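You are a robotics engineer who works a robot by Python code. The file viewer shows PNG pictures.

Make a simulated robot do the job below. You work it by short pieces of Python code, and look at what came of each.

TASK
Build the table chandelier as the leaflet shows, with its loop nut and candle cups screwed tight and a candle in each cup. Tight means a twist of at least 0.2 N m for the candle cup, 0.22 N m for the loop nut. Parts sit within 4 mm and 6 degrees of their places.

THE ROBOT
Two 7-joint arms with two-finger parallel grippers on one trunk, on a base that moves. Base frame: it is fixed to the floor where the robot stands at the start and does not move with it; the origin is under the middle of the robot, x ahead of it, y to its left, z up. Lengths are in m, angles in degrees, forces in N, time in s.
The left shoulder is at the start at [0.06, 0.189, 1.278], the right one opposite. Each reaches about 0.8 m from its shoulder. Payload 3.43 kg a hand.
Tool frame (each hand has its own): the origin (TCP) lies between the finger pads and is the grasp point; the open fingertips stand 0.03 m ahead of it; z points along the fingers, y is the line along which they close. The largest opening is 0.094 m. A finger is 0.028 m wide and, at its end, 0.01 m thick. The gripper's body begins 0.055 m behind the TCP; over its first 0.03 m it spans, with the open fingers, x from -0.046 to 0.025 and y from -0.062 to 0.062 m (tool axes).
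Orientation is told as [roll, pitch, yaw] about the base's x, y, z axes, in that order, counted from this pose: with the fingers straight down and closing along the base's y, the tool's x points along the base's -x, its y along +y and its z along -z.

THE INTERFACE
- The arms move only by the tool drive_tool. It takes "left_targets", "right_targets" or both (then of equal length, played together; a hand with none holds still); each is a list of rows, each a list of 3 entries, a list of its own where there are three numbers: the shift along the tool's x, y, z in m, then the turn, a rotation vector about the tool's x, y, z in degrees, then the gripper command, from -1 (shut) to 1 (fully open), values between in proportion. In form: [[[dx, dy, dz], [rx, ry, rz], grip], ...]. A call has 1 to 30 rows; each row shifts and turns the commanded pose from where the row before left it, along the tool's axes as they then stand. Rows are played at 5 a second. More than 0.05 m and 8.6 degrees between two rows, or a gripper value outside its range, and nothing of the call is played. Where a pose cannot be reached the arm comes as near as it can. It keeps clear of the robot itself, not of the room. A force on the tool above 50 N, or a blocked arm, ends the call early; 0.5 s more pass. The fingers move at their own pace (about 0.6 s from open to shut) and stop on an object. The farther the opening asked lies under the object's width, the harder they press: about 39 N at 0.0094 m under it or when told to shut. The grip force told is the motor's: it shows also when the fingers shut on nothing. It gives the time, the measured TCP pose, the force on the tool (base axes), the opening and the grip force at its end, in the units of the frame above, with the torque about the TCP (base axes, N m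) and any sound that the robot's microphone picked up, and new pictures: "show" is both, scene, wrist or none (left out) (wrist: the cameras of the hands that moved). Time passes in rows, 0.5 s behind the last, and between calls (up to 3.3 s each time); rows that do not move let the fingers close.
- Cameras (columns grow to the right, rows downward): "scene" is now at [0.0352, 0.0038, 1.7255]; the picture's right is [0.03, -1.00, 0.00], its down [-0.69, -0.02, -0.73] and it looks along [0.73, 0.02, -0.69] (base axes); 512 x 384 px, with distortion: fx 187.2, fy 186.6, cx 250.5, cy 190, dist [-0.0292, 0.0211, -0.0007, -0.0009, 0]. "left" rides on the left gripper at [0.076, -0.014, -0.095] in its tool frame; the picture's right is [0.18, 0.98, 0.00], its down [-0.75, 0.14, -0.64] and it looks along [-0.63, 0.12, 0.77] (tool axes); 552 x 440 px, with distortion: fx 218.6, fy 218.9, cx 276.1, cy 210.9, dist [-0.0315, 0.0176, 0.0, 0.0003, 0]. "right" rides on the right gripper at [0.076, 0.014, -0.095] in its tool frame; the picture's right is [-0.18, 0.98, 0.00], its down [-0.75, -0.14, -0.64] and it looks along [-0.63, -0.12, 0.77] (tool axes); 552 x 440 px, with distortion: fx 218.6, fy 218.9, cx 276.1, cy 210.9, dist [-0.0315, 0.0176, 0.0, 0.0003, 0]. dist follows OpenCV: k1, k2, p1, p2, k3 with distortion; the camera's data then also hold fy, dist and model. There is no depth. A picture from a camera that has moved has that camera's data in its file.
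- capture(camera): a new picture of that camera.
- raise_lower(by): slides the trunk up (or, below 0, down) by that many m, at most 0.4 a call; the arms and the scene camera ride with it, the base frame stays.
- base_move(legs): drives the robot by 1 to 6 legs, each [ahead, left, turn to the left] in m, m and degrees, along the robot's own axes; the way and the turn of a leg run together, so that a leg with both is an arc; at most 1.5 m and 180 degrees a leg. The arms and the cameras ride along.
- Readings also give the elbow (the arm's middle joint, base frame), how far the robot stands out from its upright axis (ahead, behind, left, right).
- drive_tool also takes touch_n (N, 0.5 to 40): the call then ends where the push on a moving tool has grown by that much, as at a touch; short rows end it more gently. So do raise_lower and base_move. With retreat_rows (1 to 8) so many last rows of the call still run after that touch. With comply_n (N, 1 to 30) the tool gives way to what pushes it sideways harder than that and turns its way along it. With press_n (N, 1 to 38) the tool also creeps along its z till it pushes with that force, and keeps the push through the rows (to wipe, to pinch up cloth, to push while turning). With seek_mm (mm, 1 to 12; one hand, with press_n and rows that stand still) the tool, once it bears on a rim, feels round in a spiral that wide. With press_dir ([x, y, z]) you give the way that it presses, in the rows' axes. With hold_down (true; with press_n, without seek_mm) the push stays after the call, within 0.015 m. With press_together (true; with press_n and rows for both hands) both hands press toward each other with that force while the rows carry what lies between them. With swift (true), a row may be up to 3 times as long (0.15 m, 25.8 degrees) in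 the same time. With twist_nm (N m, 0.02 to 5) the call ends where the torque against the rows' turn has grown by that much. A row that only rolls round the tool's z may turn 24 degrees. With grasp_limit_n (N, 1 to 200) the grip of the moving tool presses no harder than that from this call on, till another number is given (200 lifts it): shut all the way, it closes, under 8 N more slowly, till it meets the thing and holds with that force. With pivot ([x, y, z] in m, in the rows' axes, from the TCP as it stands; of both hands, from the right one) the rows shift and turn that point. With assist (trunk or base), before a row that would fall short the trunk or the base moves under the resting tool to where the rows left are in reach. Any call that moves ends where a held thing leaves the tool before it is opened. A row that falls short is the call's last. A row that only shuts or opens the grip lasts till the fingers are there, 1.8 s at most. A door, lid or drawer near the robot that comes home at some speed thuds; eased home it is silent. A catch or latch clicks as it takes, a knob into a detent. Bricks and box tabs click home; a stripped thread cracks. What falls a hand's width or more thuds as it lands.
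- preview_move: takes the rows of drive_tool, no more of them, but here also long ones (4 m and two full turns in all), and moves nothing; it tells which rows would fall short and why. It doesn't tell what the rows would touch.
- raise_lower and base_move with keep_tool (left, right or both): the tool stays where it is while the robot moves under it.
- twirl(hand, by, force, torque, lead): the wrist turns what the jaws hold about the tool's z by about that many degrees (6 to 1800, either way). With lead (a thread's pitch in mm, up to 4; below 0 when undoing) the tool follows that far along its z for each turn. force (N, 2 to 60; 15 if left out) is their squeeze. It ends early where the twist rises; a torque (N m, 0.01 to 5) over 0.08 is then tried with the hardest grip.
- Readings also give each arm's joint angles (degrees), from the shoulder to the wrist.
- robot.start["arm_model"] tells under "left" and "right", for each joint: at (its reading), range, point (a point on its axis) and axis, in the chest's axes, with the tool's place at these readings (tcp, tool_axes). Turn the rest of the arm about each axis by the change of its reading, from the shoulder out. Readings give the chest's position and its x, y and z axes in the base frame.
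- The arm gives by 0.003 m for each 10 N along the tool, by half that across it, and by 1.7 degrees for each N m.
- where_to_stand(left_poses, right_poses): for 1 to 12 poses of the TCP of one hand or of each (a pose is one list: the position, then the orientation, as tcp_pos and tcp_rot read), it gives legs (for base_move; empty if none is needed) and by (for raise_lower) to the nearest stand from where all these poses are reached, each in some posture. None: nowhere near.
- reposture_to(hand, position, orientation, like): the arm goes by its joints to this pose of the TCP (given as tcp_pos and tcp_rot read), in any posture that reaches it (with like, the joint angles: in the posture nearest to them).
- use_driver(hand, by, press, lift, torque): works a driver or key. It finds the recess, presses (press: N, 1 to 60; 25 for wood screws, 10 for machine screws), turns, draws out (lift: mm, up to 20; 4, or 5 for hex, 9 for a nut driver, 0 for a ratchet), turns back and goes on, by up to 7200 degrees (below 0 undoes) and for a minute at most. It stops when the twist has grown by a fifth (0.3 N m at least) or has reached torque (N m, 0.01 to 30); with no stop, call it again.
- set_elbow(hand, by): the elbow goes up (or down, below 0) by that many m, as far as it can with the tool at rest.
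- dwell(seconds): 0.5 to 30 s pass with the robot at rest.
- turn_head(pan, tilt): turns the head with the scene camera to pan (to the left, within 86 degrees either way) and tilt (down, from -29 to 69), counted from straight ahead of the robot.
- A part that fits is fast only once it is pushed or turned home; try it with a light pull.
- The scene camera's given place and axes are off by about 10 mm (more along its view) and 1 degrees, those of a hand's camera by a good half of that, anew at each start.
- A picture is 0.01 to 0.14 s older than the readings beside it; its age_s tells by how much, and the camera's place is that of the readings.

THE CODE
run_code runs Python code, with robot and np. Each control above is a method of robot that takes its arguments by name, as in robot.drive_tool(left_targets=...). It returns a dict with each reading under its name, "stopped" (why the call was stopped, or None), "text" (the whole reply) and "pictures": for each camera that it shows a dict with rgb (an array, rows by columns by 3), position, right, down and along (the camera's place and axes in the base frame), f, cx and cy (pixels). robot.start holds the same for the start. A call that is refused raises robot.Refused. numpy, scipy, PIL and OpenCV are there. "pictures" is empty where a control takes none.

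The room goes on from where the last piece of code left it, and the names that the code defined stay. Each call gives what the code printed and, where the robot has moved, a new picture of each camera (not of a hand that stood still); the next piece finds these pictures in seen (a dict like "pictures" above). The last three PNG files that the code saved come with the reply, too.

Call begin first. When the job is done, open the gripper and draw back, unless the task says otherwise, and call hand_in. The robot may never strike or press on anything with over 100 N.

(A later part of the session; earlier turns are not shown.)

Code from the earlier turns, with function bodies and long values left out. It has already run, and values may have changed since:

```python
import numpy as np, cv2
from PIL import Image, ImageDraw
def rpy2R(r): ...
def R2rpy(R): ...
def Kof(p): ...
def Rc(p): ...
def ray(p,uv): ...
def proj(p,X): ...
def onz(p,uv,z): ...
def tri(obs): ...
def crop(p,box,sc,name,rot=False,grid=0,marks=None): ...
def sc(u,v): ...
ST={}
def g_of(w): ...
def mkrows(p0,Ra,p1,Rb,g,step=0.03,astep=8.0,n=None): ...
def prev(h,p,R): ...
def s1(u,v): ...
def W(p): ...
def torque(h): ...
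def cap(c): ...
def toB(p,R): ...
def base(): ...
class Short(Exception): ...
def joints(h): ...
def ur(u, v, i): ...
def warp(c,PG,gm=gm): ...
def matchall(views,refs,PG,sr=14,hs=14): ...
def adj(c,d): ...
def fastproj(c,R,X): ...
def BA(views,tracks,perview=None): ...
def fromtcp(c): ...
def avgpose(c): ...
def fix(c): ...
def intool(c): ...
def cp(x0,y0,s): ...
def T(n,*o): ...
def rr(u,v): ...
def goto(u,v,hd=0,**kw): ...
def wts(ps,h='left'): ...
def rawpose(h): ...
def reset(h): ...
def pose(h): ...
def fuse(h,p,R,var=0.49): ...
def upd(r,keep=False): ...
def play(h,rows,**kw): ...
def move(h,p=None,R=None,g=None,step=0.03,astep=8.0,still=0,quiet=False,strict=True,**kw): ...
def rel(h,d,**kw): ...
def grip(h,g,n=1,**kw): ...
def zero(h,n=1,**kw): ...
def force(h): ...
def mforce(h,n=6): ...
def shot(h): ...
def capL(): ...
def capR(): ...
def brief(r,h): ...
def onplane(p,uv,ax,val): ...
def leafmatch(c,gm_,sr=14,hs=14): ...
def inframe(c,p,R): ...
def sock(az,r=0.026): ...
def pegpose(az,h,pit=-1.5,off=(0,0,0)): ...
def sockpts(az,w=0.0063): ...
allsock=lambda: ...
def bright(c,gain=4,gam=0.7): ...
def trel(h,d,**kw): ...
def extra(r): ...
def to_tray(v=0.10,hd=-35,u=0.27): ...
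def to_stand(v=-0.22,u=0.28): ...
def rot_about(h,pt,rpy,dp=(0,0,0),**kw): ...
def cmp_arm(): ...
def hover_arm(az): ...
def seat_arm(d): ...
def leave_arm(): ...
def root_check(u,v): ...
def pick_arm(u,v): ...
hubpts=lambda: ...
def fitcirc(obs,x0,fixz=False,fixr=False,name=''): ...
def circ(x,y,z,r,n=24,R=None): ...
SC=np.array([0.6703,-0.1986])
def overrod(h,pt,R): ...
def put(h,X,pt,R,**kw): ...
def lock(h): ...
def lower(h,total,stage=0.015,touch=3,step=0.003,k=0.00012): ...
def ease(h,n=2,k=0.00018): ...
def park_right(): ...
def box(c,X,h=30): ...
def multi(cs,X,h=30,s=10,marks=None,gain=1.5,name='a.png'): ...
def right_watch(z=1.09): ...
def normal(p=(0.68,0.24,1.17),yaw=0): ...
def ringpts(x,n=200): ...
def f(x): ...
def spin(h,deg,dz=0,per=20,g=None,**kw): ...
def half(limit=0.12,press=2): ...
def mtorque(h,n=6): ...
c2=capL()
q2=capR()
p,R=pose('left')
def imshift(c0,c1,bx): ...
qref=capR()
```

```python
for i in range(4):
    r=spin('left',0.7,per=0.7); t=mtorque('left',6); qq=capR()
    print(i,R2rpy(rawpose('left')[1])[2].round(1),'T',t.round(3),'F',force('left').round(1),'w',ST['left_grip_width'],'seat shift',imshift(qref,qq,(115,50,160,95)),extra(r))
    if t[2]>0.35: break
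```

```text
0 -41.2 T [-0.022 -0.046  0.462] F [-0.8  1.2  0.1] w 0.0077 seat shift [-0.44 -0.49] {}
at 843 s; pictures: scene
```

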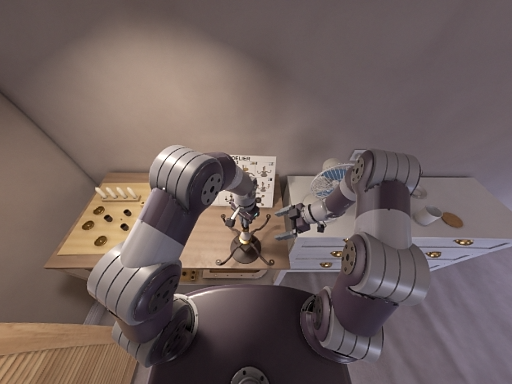

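```python
r=grip('left',g_of(0.056))
r=rel('left',[0,0,0.07],step=0.015,touch_n=4,quiet=True); assert not r['stopped']
qq=capR(); crop(bright(qq,1.5),(100,0,380,250),4.5,'c.png')
park_right()
r=move('left',[0.60,-0.20,1.19],[0,0,0],g=1,still=2); U1=capL(); crop(U1,(100,0,460,280),3.5,'a.png',grid=20)
r=move('left',[0.68,-0.06,1.17],[0,-8,-80],still=2); U2=capL(); crop(U2,(70,0,430,280),3.5,'b.png',grid=20)
```

```text
left pos [ 0.6705 -0.1985  1.1111] rot [  0.2   0.  -42.2] Fm [ 0.   0.  -0.2] T [-0.01  0.01 -0.03] w 0.0564 gf 0.1 stop: None 
left pos [ 0.6005 -0.2004  1.1902] rot [-0.   0.  -0.1] Fm [-0.4  0.   0.4] T [0.02 0.02 0.01] w 0.0937 gf 0.1 stop: None 
left pos [ 0.6804 -0.0607  1.1689] rot [ -0.2  -8.1 -79.9] Fm [ 0.   0.1 -0.3] T [ 0.01 -0.02  0.01] w 0.0937 gf 0.2 stop: None
at 858 s; pictures: scene, right, left, c.png, a.png, b.png
```

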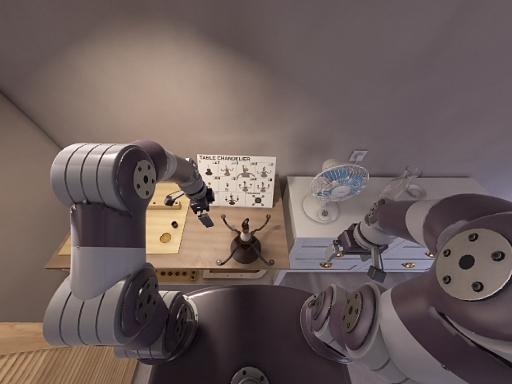

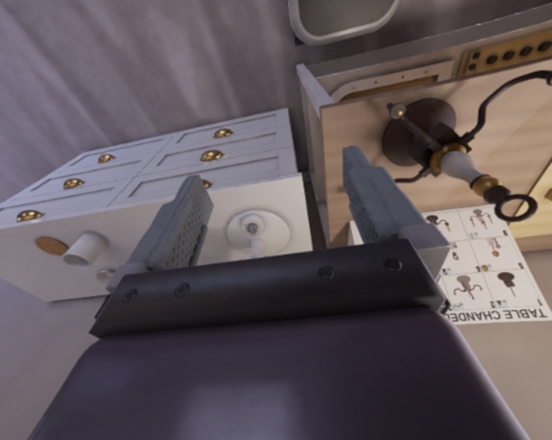

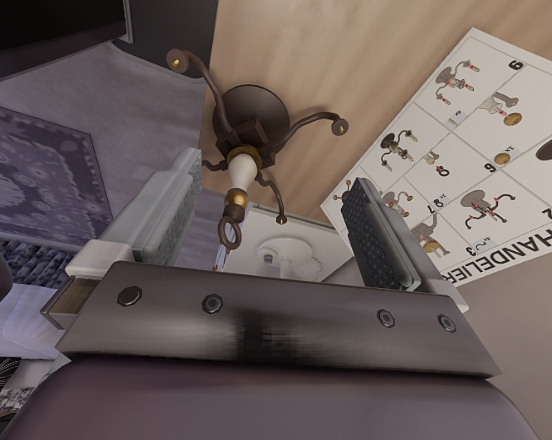

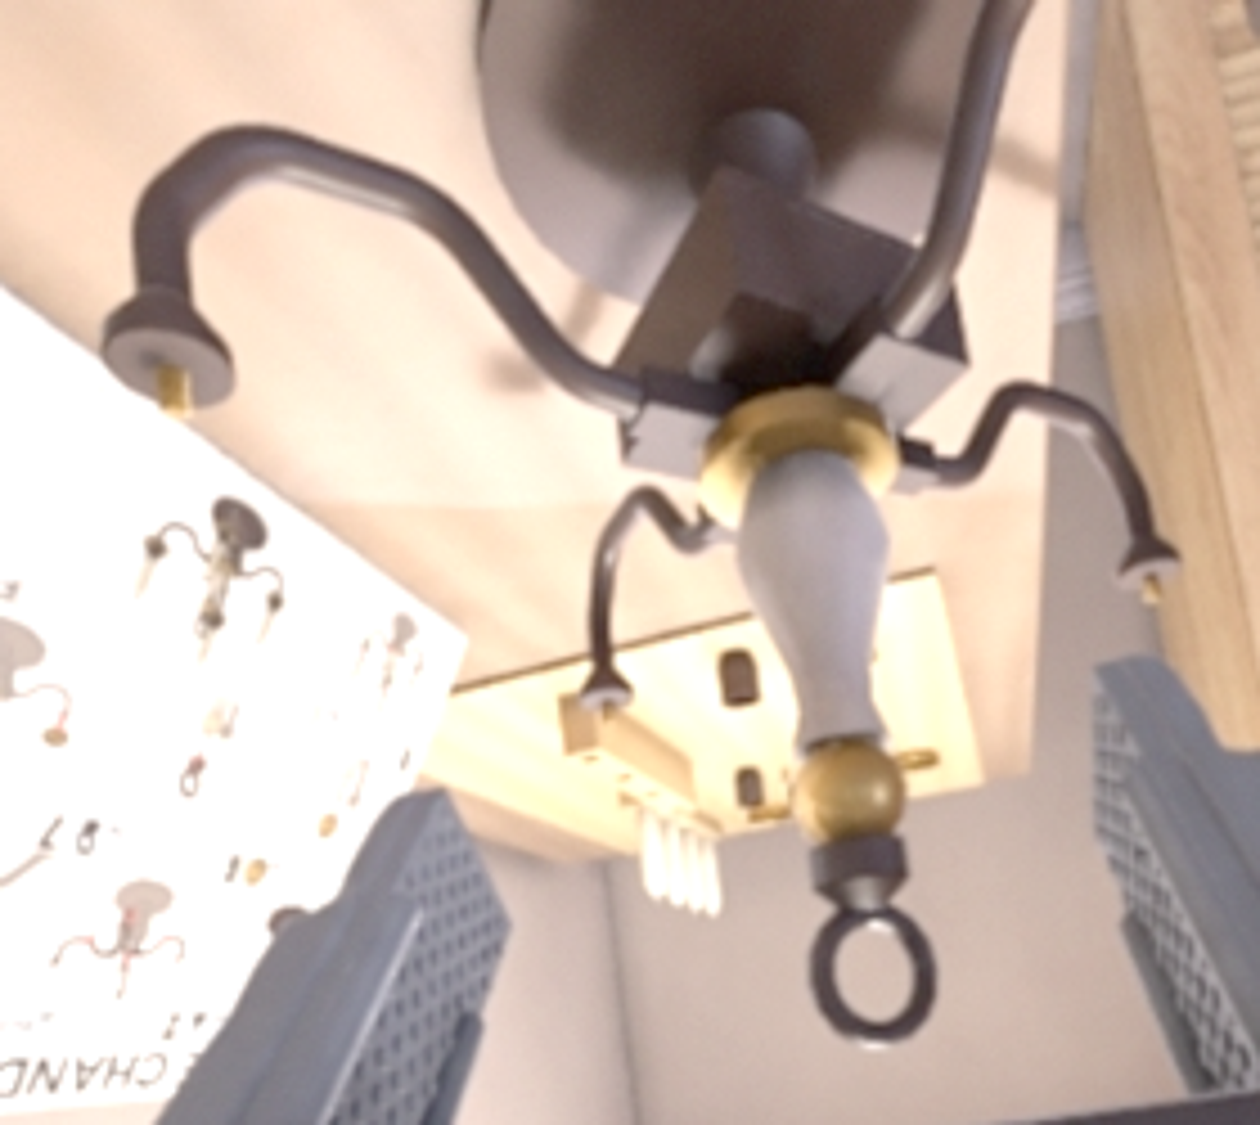

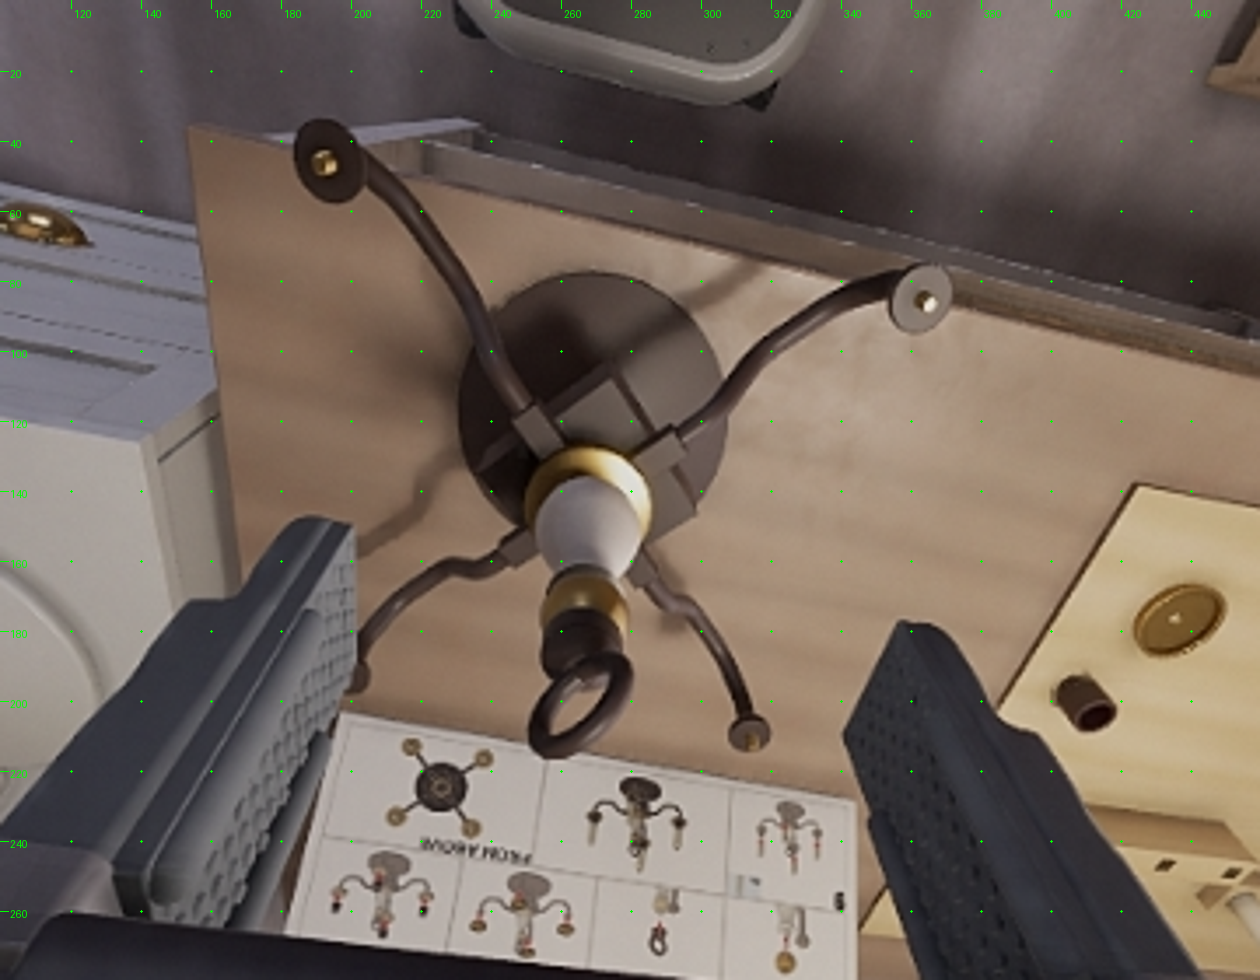

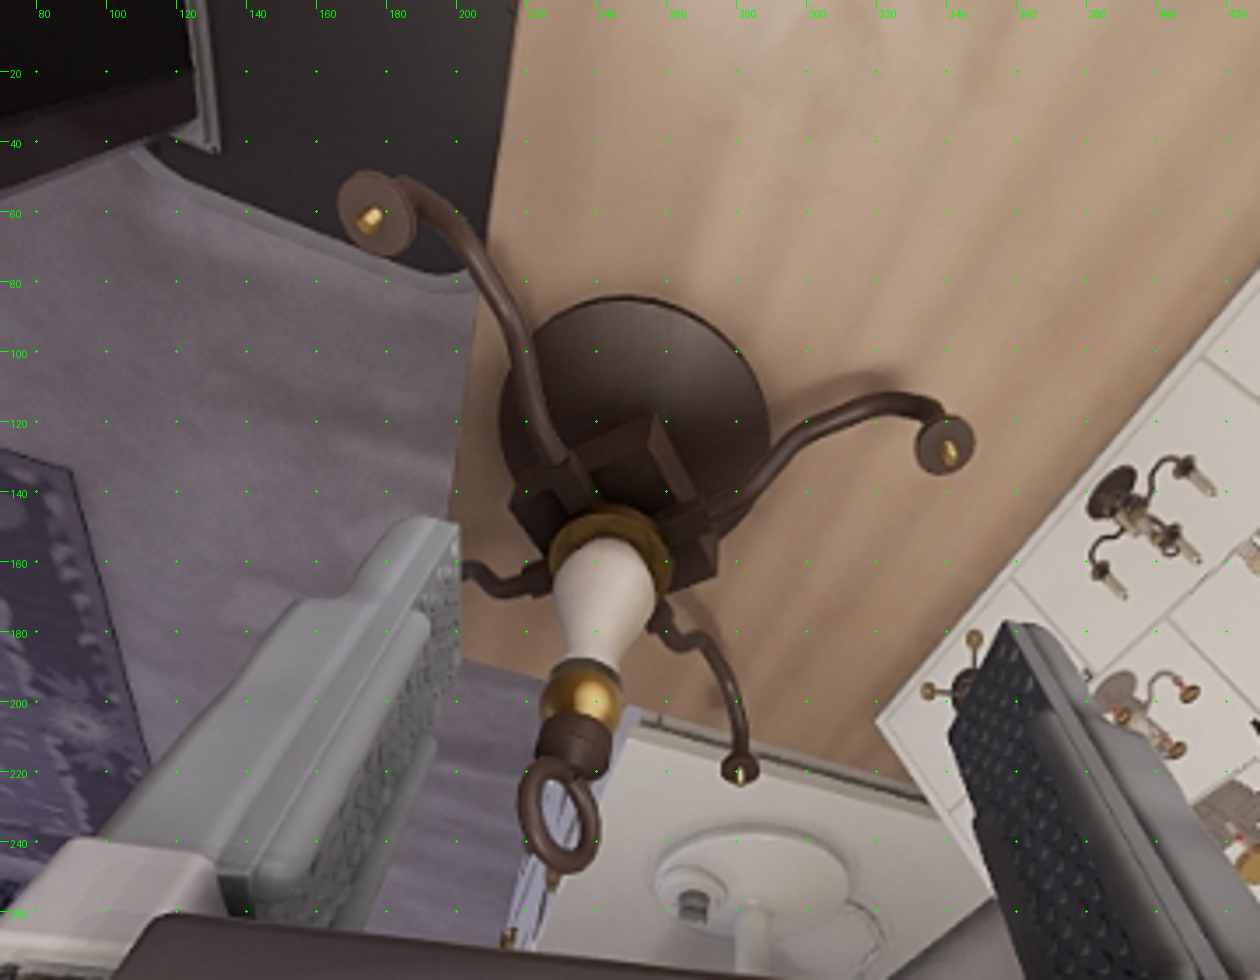

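```python
a=cp(100,0,3.5);b=cp(70,0,3.5); SEAT={}
for n_,p,q in[(135,(920,298),(377,213)),('stud135',(927,303),(368,223)),(45,(749,732),(945,445)),('stud45',(752,744),(950,458)),(-45,(352,675),(740,769))]:
    X=T(n_,(U1,a(*p)),(U2,b(*q))); SEAT[n_]=X; print('   r',np.hypot(*(X[:2]-SC)).round(4),np.degrees(np.arctan2(*(X[:2]-SC)[::-1])).round(1))
SEAT[-135]=onz(U1,a(330,160),0.9455); print(SEAT[-135])
move('left',[0.66,0.10,1.17],[0,0,15],quiet=True)
to_tray(0.14)
r=move('left',[0.72,0.215,1.00],[0,0,0],quiet=True)
r=move('left',[0.7181,0.2152,0.92],[0,0,0],still=2); V1=capL(); joints('left')
r=move('left',[0.7181,0.25,0.95],[0,-20,-90],still=2,strict=False); V2=capL(); joints('left')
a,b=multi([V1,V2],[0.7181,0.2152,0.833],h=45,s=8,gain=1.0)
```

```text
135 [ 0.5596 -0.0885  0.9466] [[-0.3, 0.3], [-0.3, -0.3]]
   r 0.1561 135.2
stud135 [ 0.5598 -0.089   0.9563] [[-0.3, 0.3], [-0.4, -0.4]]
   r 0.1557 135.2
45 [ 0.7817 -0.0879  0.9457] [[-0.2, 0.4], [-0.3, -0.5]]
   r 0.1571 44.8
stud45 [ 0.7816 -0.0878  0.9564] [[-0.3, 0.4], [-0.4, -0.6]]
   r 0.1571 44.9
-45 [ 0.7805 -0.3062  0.9498] [[-0.2, 0.4], [-0.2, -0.3]]
   r 0.154 -44.3
[ 0.5596 -0.3099  0.9455]
base (array([0.27 , 0.134]), 0.1) None {} F [-0.3  0.1  0.2] [0.2 0.5 0.1]
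base (array([0.272, 0.143]), -34.3) None {} F [ 0.2  0.4 -0.9] [ 0.2  0.1 -0.2]
left pos [0.7147 0.2136 0.9202] rot [ 0.   0.1 -0. ] Fm [ 0.4 -0.2 -0.3] T [-0.   -0.01  0.02] w 0.0937 gf 0.0 stop: None 
[24.2, 37.6, 49.4, 93.0, 0.1, 0.0, 9.8] elbow [0.678 0.218 1.396] chest z 1.2967
left pos [0.7193 0.252  0.9496] rot [  0.1 -20.1 -90. ] Fm [-0.3 -0.1  0.6] T [-0.01 -0.02  0.02] w 0.0937 gf 0.1 stop: None 
[45.3, 12.8, 86.7, 63.6, 45.2, 28.5, -143.3] elbow [0.609 0.304 1.392] chest z 1.2948
at 872 s; pictures: scene, right, left, a.png
```

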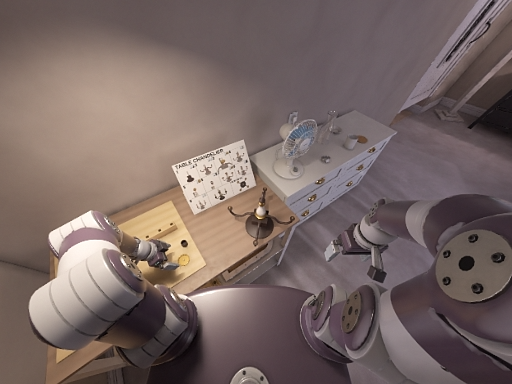

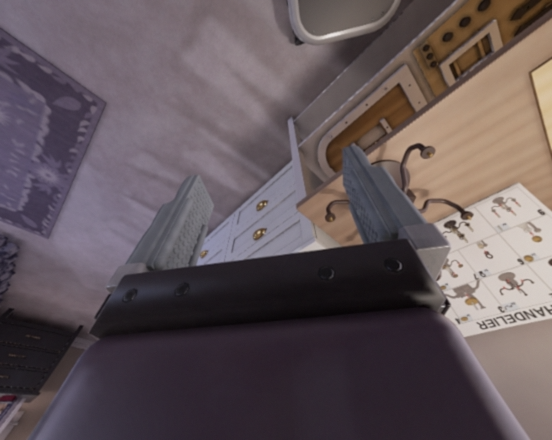

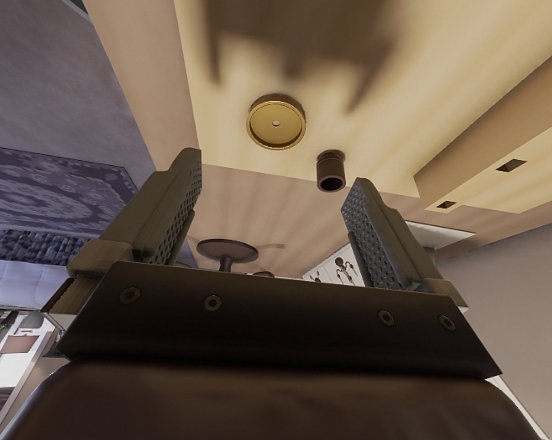

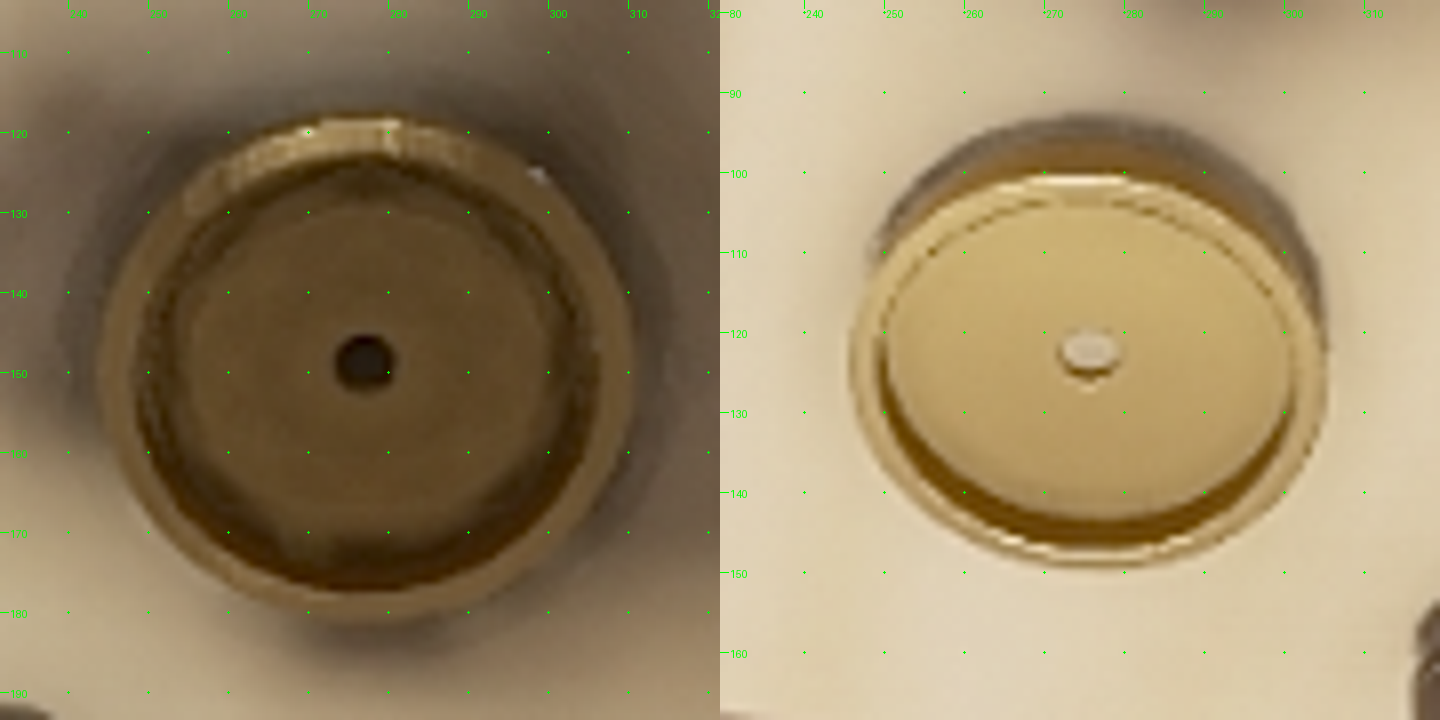

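```python
ph=fitcirc([(V1,[a(*k) for k in[(334,363),(397,363),(365,333),(365,393)]]),(V2,[b(*k) for k in[(1057,354),(1120,356),(1088,330),(1088,379)]])],[0.718,0.215,0.831,0.0033],name='hole')
pr=fitcirc([(V1,[a(*k) for k in[(101,370),(636,375),(370,623),(180,555),(560,550)]]),(V2,[b(*k) for k in[(848,360),(1328,372),(1095,571),(1080,173)]])],[0.718,0.215,0.836,0.027],name='rim')
r=move('left',[0.72,0.22,0.97],[0,0,-20],quiet=True); joints('left')
r=upd(robot.raise_lower(by=-0.05,keep_tool='left')); joints('left')
```

```text
hole [0.718  0.2154 0.8309 0.0035] rms mm 0.2
rim [0.7183 0.2157 0.8384 0.0279] rms mm 0.23
[25.2, 40.9, 26.8, 112.7, 56.6, -0.1, -67.7] elbow [0.689 0.225 1.447] chest z 1.2964
[25.3, 48.1, 2.7, 129.4, 55.5, 0.0, -67.0] elbow [0.684 0.224 1.443] chest z 1.265
at 876 s; pictures: scene, right, left
```

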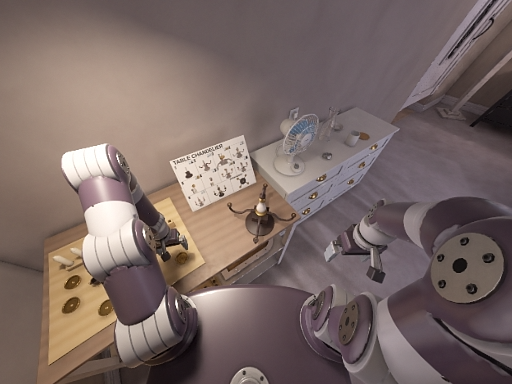

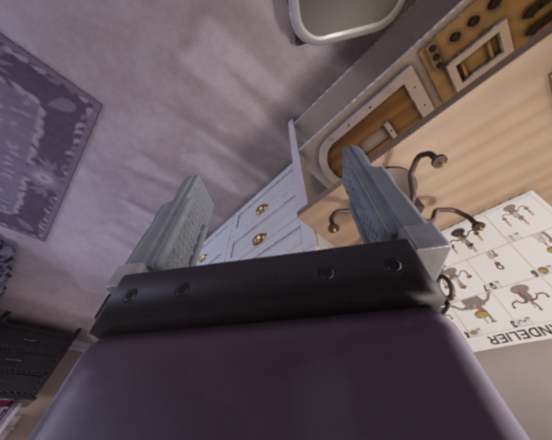

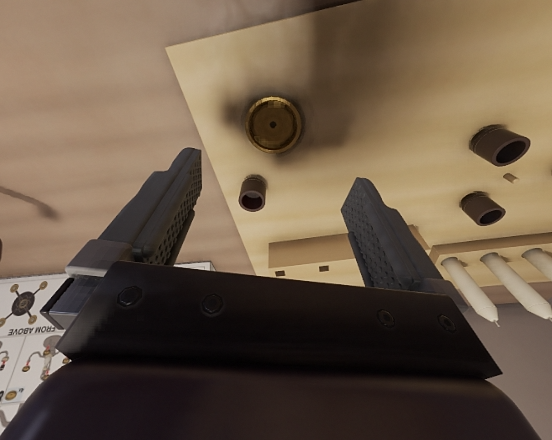

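```python
r=move('left',[0.74,0.20,1.15],[0,0,-25],quiet=True); joints('left')
goto(0.265,0.10,0); goto(0.27,-0.02,0); joints('left')
if abs(ST['left_joint angles'][4])>30: normal((0.68,0.24,1.15))
def pick_pan(xy,yaw=0):
    move('left',[xy[0],xy[1],0.97],[0,0,yaw],g=g_of(0.074),quiet=True); capL()
    move('left',[xy[0],xy[1],0.88],[0,0,yaw],step=0.02,still=2,quiet=True); joints('left')
    c=capL(); a,=multi([c],[xy[0],xy[1],0.833],h=50,s=8,gain=1.5,marks=np.vstack([circ(*xy,0.8384,0.0279),circ(*xy,0.831,0.0035,8)])); return c,a
c,a=pick_pan((0.7182,0.2155))
```

```text
[22.1, 12.1, 9.2, 120.9, -0.2, 37.4, -12.3] elbow [0.547 0.238 1.55 ] chest z 1.259
base (array([0.272, 0.098]), -0.1) None {} F [ 0.4 -0.7 -0.9] [ 0.7  0.1 -0.5]
base (array([ 0.276, -0.02 ]), 0.0) None {} F [0.6 0.  0.6] [ 0.3 -0.4 -0.9]
[22.1, 12.1, 9.2, 120.9, -0.2, 37.4, -12.3] elbow [0.447 0.218 1.55 ] chest z 1.2583
[6.8, 57.8, 20.3, 89.9, 1.8, 12.2, -8.5] elbow [0.629 0.207 1.34 ] chest z 1.2586
at 886 s; pictures: scene, right, left, a.png
```

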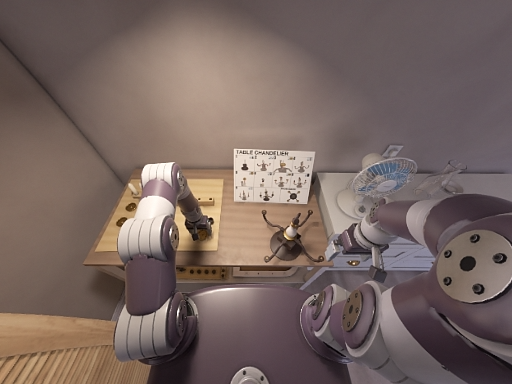

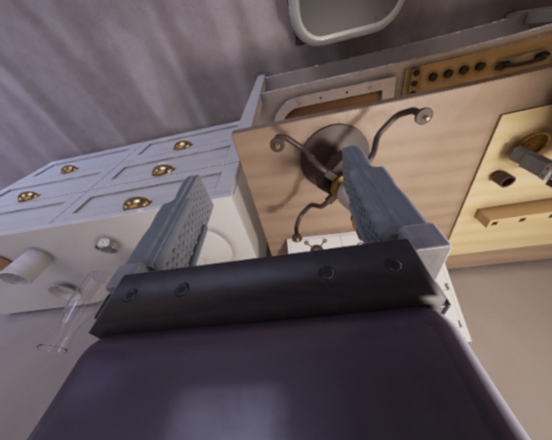

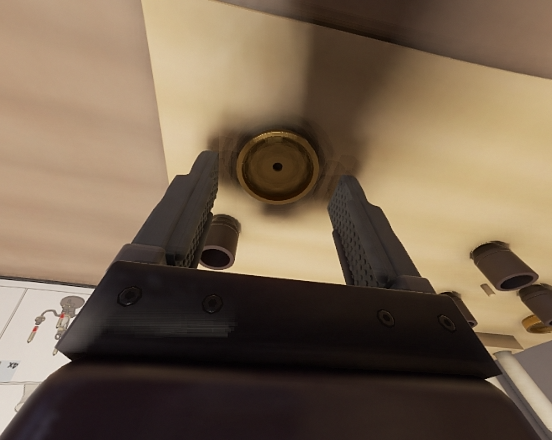

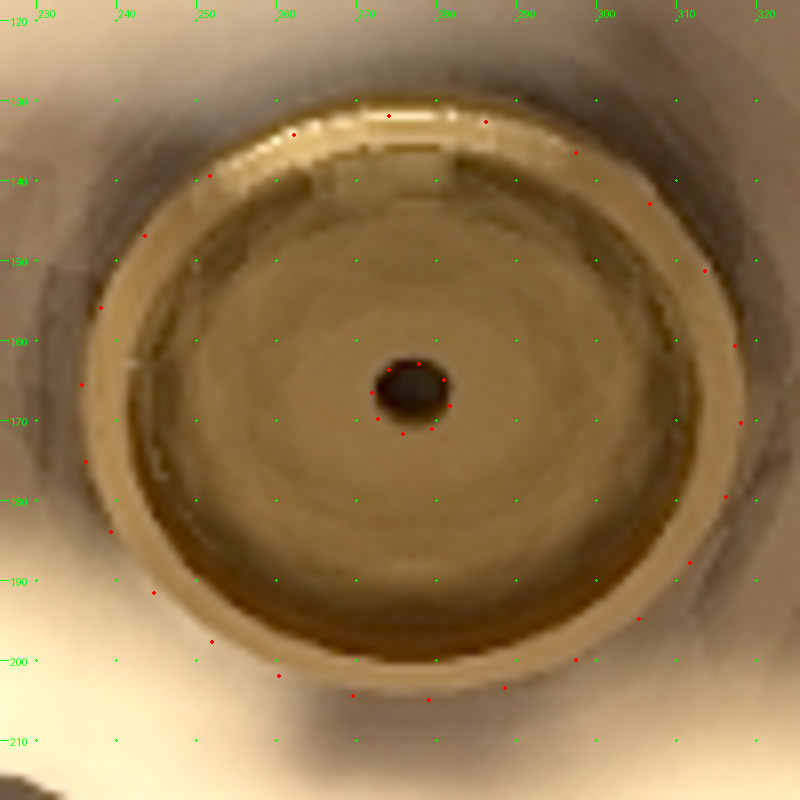

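```python
def grab_pan(xy,yaw=0):
    r=move('left',[xy[0],xy[1],0.8603],[0,0,yaw],step=0.005,touch_n=2.5,still=2); c0=capL()
    if r['stopped']: rel('left',[0,0,0.001],quiet=True)
    r=grip('left',-1,grasp_limit_n=20); r=zero('left',3); brief(r,'left'); c1=capL()
    r=rel('left',[0,0,0.02],step=0.005,touch_n=6,still=3); c2=capL()
    Image.fromarray(np.hstack([np.array(crop(bright(k,1.5),(225,135,330,230),5.5,None,grid=10)) for k in(c0,c1,c2)])).save('a.png')
    return c0,c1,c2
c0,c1,c2=grab_pan((0.7176,0.2158))
```

```text
left pos [0.7174 0.216  0.8607] rot [-0. -0.  0.] Fm [ 0.2 -0.3 -0.2] T [ 0.03  0.   -0.01] w 0.0738 gf 0.1 stop: None 
left pos [0.7172 0.2164 0.8612] rot [ 0.  -0.1  0. ] Fm [-0.1 -0.1  0.3] T [-0.04  0.    0.01] w 0.0546 gf 17.7 stop: None 
left pos [0.7172 0.2164 0.8612] rot [ 0.  -0.1  0. ] Fm [ 0.2 -0.2  2.6] T [-0.08 -0.01  0.  ] w 0.0546 gf 17.6 stop: None 
left pos [0.7176 0.2163 0.8815] rot [ 0.  -0.1  0. ] Fm [0.  0.1 0. ] T [0.04 0.01 0.  ] w 0.0546 gf 17.3 stop: None
at 892 s; pictures: scene, left, a.png
```

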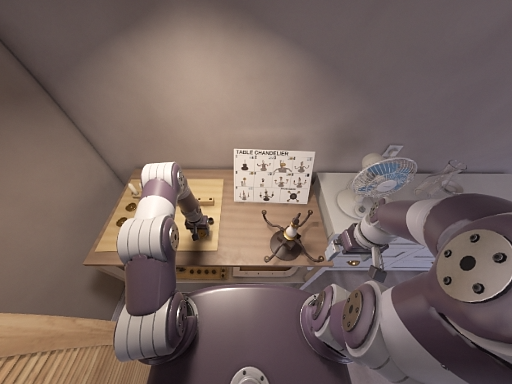

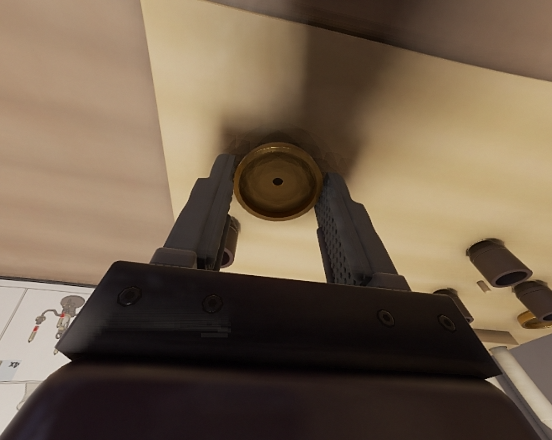

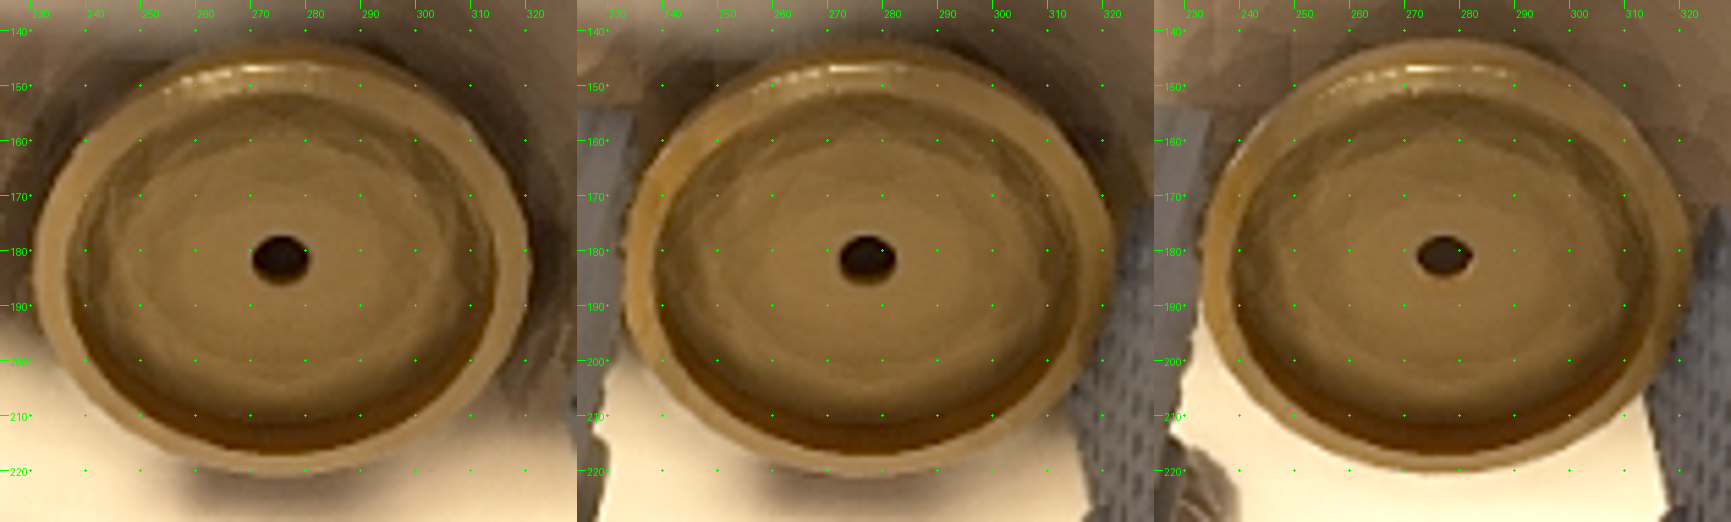

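```python
def pan_in_hand(c1,uv):
    X=onz(c1,uv,0.831); p,R=c1['tcp']; return R.T@(X-p),R.T@(X-[0,0,0.0027]-p)
PT,PB=pan_in_hand(c1,(277.3,181.5)); print(PT,PB)
ZS=0.9565
STUD={45:np.array([0.7817,-0.0879]),135:np.array([0.5596,-0.0885]),-45:np.array([0.7812,-0.3085]),-135:np.array([0.5596,-0.3099])}
def look_stud(az,pt,yaw=0,off=0.028,h=0.025):
    R=rpy2R([0,0,yaw]); e=-R[:,0]
    X=np.array([*STUD[az],ZS])
    put('left',X+off*e+[0,0,0.10],pt,R,quiet=True); capL()
    put('left',X+off*e+[0,0,h],pt,R,step=0.015,still=3,touch_n=3); joints('left'); c=capL()
    a,=multi([c],X,h=22,s=18,gain=1.5,marks=np.vstack([circ(*X,0.003,8),circ(X[0],X[1],0.9458,0.0125,16)])); return c,a
r=rel('left',[0,0,0.2],quiet=True)
c,a=look_stud(45,PB)
```

```text
[ 0.0005 -0.0005  0.0305] [ 0.0005 -0.0005  0.0332]
left pos [ 0.8028 -0.0597  1.0876] rot [ 0.1 -0.1  0. ] F [ 0.2  0.5 -0.9] T [0.02 0.   0.02] w 0.0546 gf 17.6 stop: None {'left hand out of reach, approached as far as the arm can': 'row 11 (row 11: joint 6 at its end (1 is at the shoulder); short by 0.03 m and 0.0 degrees)'}
Traceback (most recent call last):
  File "code122", line 14, in <module>
    c,a=look_stud(45,PB)
        ~~~~~~~~~^^^^^^^
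  File "code122", line 10, in look_stud
    put('left',X+off*e+[0,0,0.10],pt,R,quiet=True); capL()
    ~~~^^^^^^^^^^^^^^^^^^^^^^^^^^^^^^^^^^^^^^^^^^^
  File "code67", line 3, in put
    def put(h,X,pt,R,**kw): return move(h,np.array(X)-R@np.array(pt),R,**kw)
                                   ~~~~^^^^^^^^^^^^^^^^^^^^^^^^^^^^^^^^^^^^^
Short: None
at 897 s; pictures: scene, left
```

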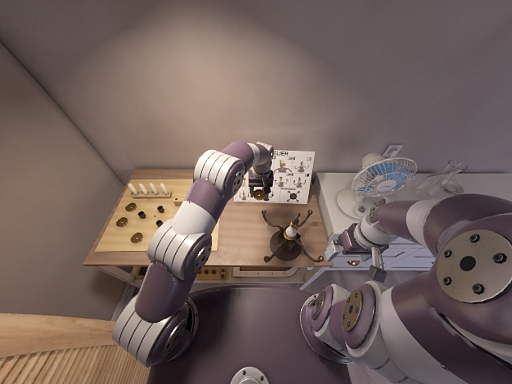

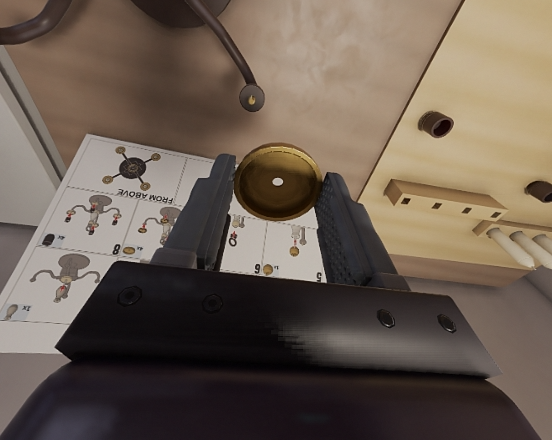

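```python
r=move('left',[0.72,0.16,1.10],[0,0,0],quiet=True)
goto(0.28,-0.18,0)
c,a=look_stud(45,PB)
```

```text
base (array([ 0.279, -0.174]), -0.2) None {} F [-0.1 -0.1 -0.5] [ 0.3 -0.3 -0.1]
left pos [ 0.8111 -0.0875  1.0147] rot [-0.1 -0.   0.1] Fm [-0.2  0.1 -0.1] T [-0.01 -0.03  0.01] w 0.0545 gf 17.5 stop: None 
[-11.9, 50.9, 10.8, 77.8, 0.2, 40.2, 12.2] elbow [ 0.615 -0.044  1.405] chest z 1.2591
at 907 s; pictures: scene, right, left, a.png
```

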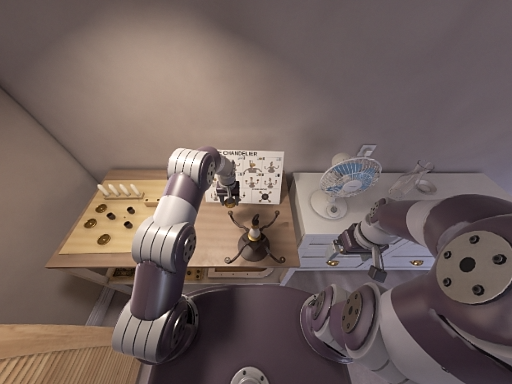

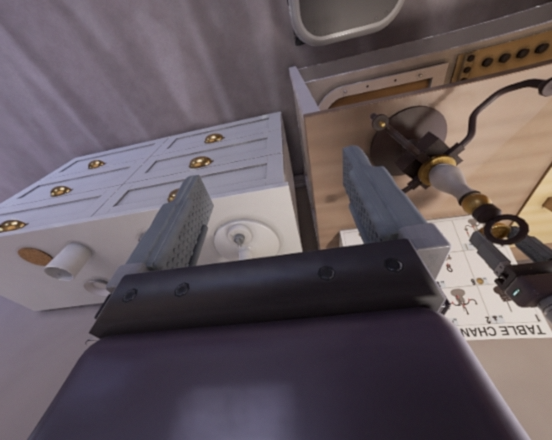

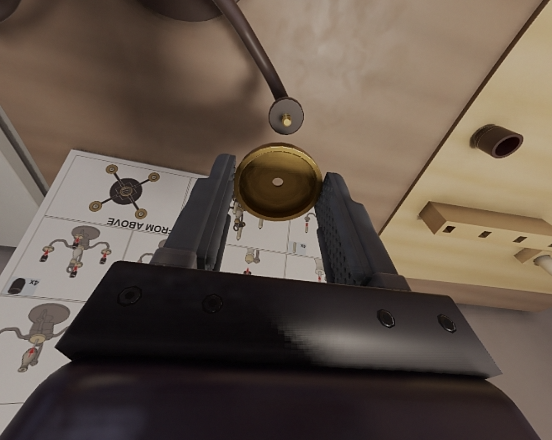

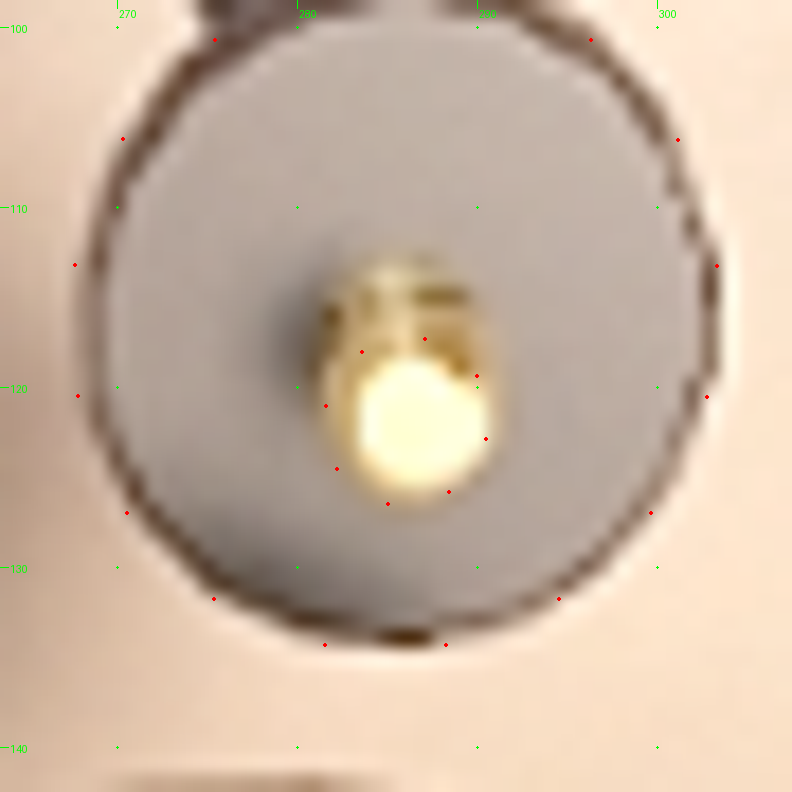

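```python
def over_stud(c,uv,pt,h=0.002,ptop=None):
    X=onz(c,uv,ZS); R=c['tcp'][1]; R=rpy2R([0,0,R2rpy(R)[2].round()]); print('stud',X); lock('left')
    put('left',X+[0,0,0.012],pt,R,step=0.008,still=1,quiet=True)
    put('left',X+[0,0,h],pt,R,step=0.003,still=4,touch_n=2.5); c=capL(); p,R=pose('left')
    a,=multi([c],X,h=14,s=24,gain=1.5,marks=circ(*(p+R@pt-[0,0,h]),0.0022,10)); return c,a,X
c,a,X=over_stud(c,a(412,424),PB)
```

```text
stud [ 0.7817 -0.0877  0.9565]
left pos [ 0.7833 -0.0877  0.9951] rot [-0.2  0.1  0.3] F [ 0.3  1.9 -0.7] T [-0.    0.03  0.03] w 0.0545 gf 16.9 stop: stopped in row 5 (left hand): the force on the tool changed by as much as was asked; the commanded pose now lies on the row's line, as far along as the tool got
at 910 s; pictures: scene, left, a.png
```

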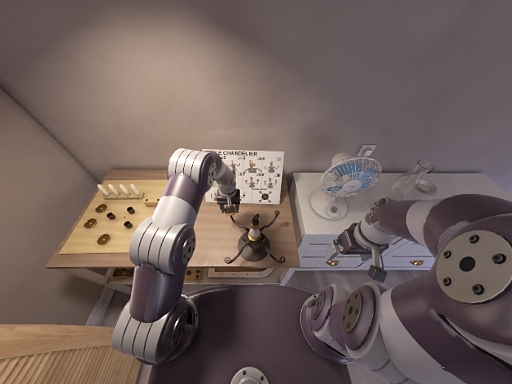

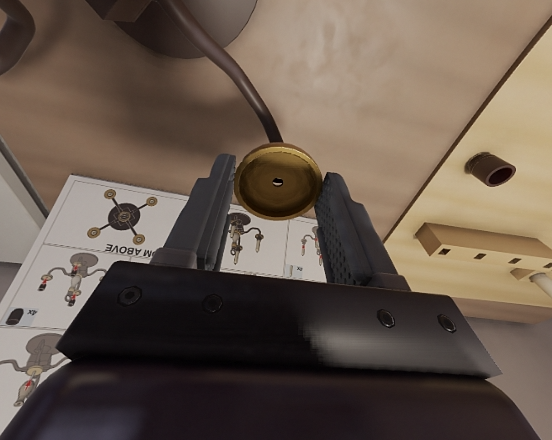

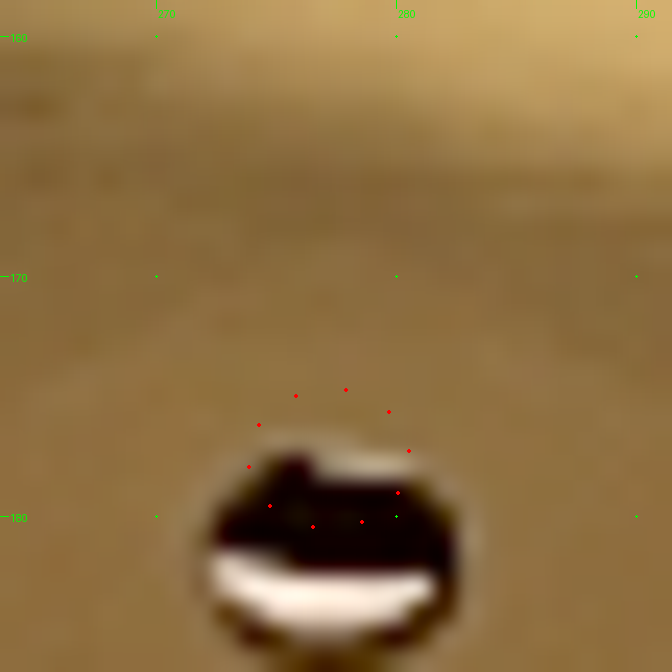

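```python
R=rpy2R([0,0,0])
r=put('left',X+[0,0,0.002],PB,R,step=0.002,still=3,touch_n=3.5); c0=capL()
r=rel('left',[0,0,-0.017],step=0.0015,touch_n=3.5,still=2); c=capL(); p,R=pose('left'); print('pan bottom',p+R@PB)
_=multi([c0,c],p+R@PT,h=16,s=18)
```

```text
left pos [ 0.7832 -0.0882  0.9948] rot [ 0.  -0.2  0.2] F [-0.   1.   1.4] T [0.01 0.02 0.02] w 0.0545 gf 17.5 stop: stopped in row 3 (left hand): the force on the tool changed by as much as was asked; the commanded pose now lies on the row's line, as far along as the tool got 
left pos [ 0.7833 -0.0883  0.9939] rot [-0.1 -0.2  0.2] F [ 0.2 -0.1  0.1] T [ 0.   -0.02  0.03] w 0.0545 gf 17.7 stop: stopped in row 4 (left hand): the force on the tool changed by as much as was asked; the commanded pose now lies on the row's line, as far along as the tool got 
pan bottom [ 0.783  -0.0885  0.9602]
at 913 s; pictures: scene, a.png
```

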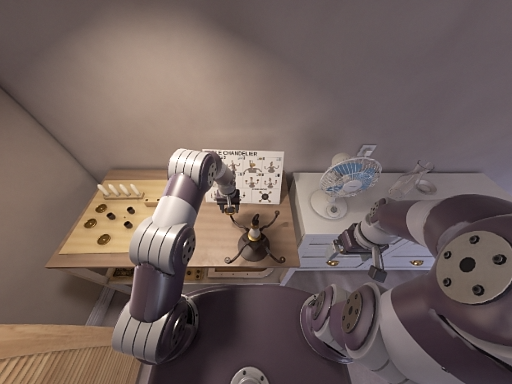

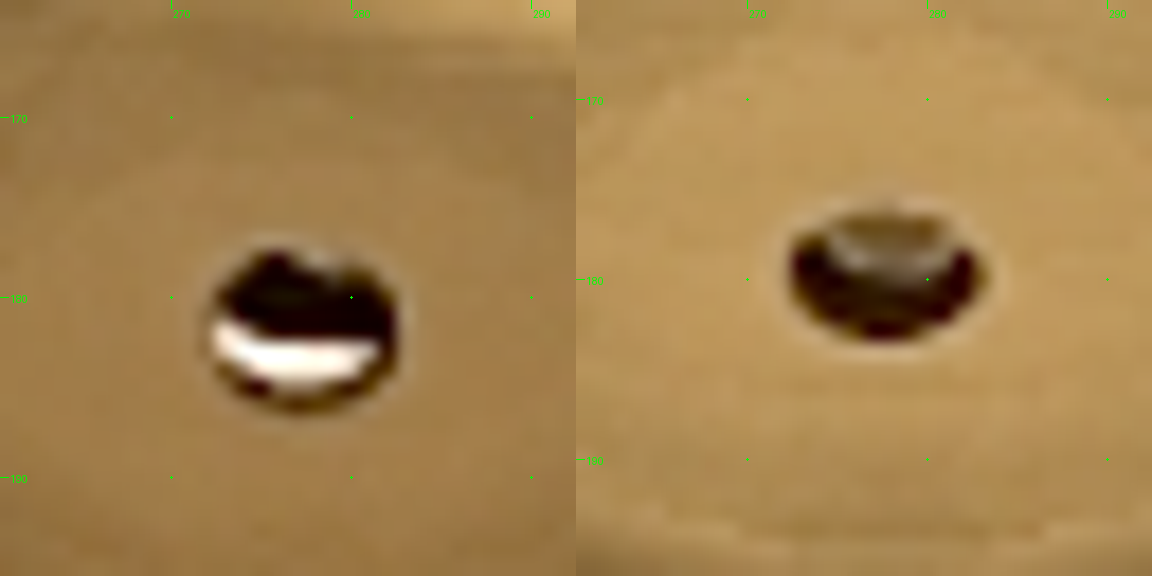

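```python
cT=c
r=rel('left',[0,0,0.006],step=0.002,still=3); c=capL()
Image.fromarray(np.hstack([np.array(crop(bright(k,1.5),(225,135,330,230),7,None,grid=10)) for k in(c2,c)])).save('a.png')
```

```text
left pos [ 0.7838 -0.0882  0.9995] rot [-0.1 -0.1  0.2] Fm [ 0.2  0.  -0.2] T [-0.01 -0.01 -0.01] w 0.0545 gf 17.0 stop: None
at 915 s; pictures: scene, left, a.png
```

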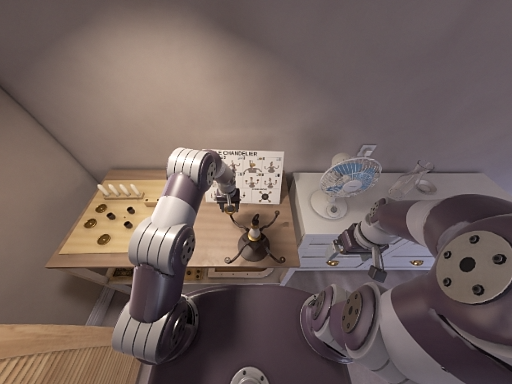

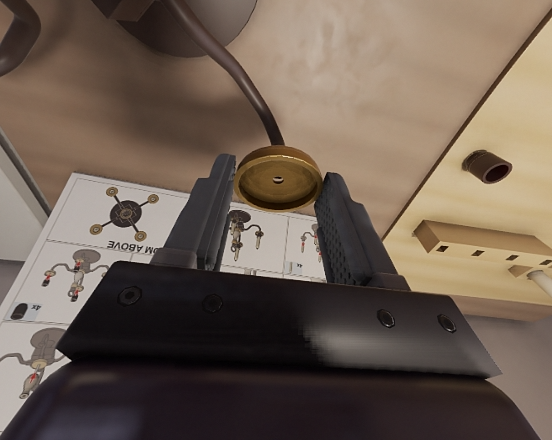

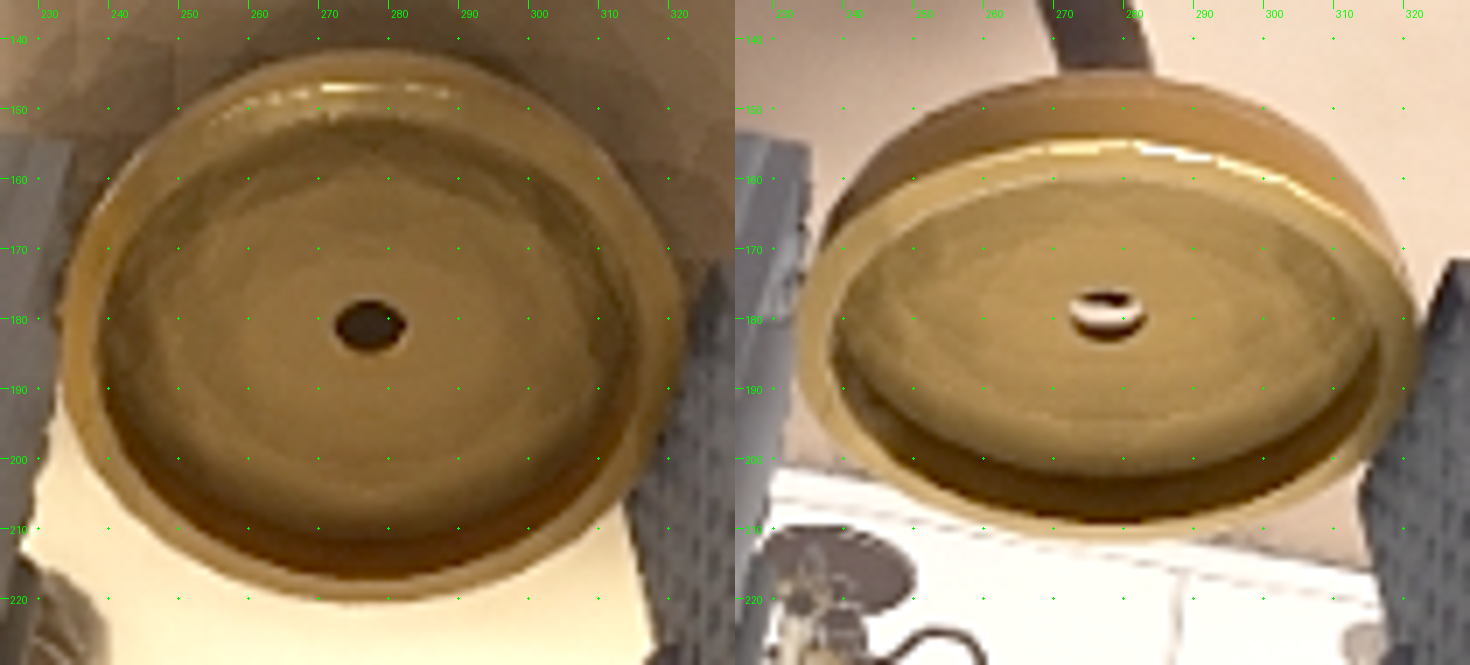

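```python
r=rel('left',[0,0,0.03],step=0.015,quiet=True)
r=move('left',[0.78,0.03,1.02],[0,0,0],quiet=True)
r=move('left',[0.78,0.03,0.885],[0,0,0],step=0.02,quiet=True)
r=move('left',[0.78,0.03,0.85],[0,0,0],step=0.002,touch_n=3.5,still=1)
c=capL(); r=grip('left',g_of(0.074)); c1=capL()
Image.fromarray(np.hstack([np.array(crop(bright(k,1.5),(225,135,330,230),7,None,grid=10)) for k in(c,c1)])).save('a.png')
```

```text
left pos [0.7807 0.0286 0.8542] rot [-0.1  0.1  0. ] F [-0.2 -0.1 -0.4] T [-0.02 -0.03 -0.03] w 0.0543 gf 17.0 stop: stopped in row 17 (left hand): the force on the tool changed by as much as was asked; the commanded pose now lies on the row's line, as far along as the tool got 
left pos [0.7805 0.0283 0.8546] rot [-0.   0.2  0. ] Fm [-0.1  0.3 -0.3] T [ 0.01 -0.03  0.01] w 0.0742 gf 0.0 stop: None
at 923 s; pictures: scene, left, a.png
```

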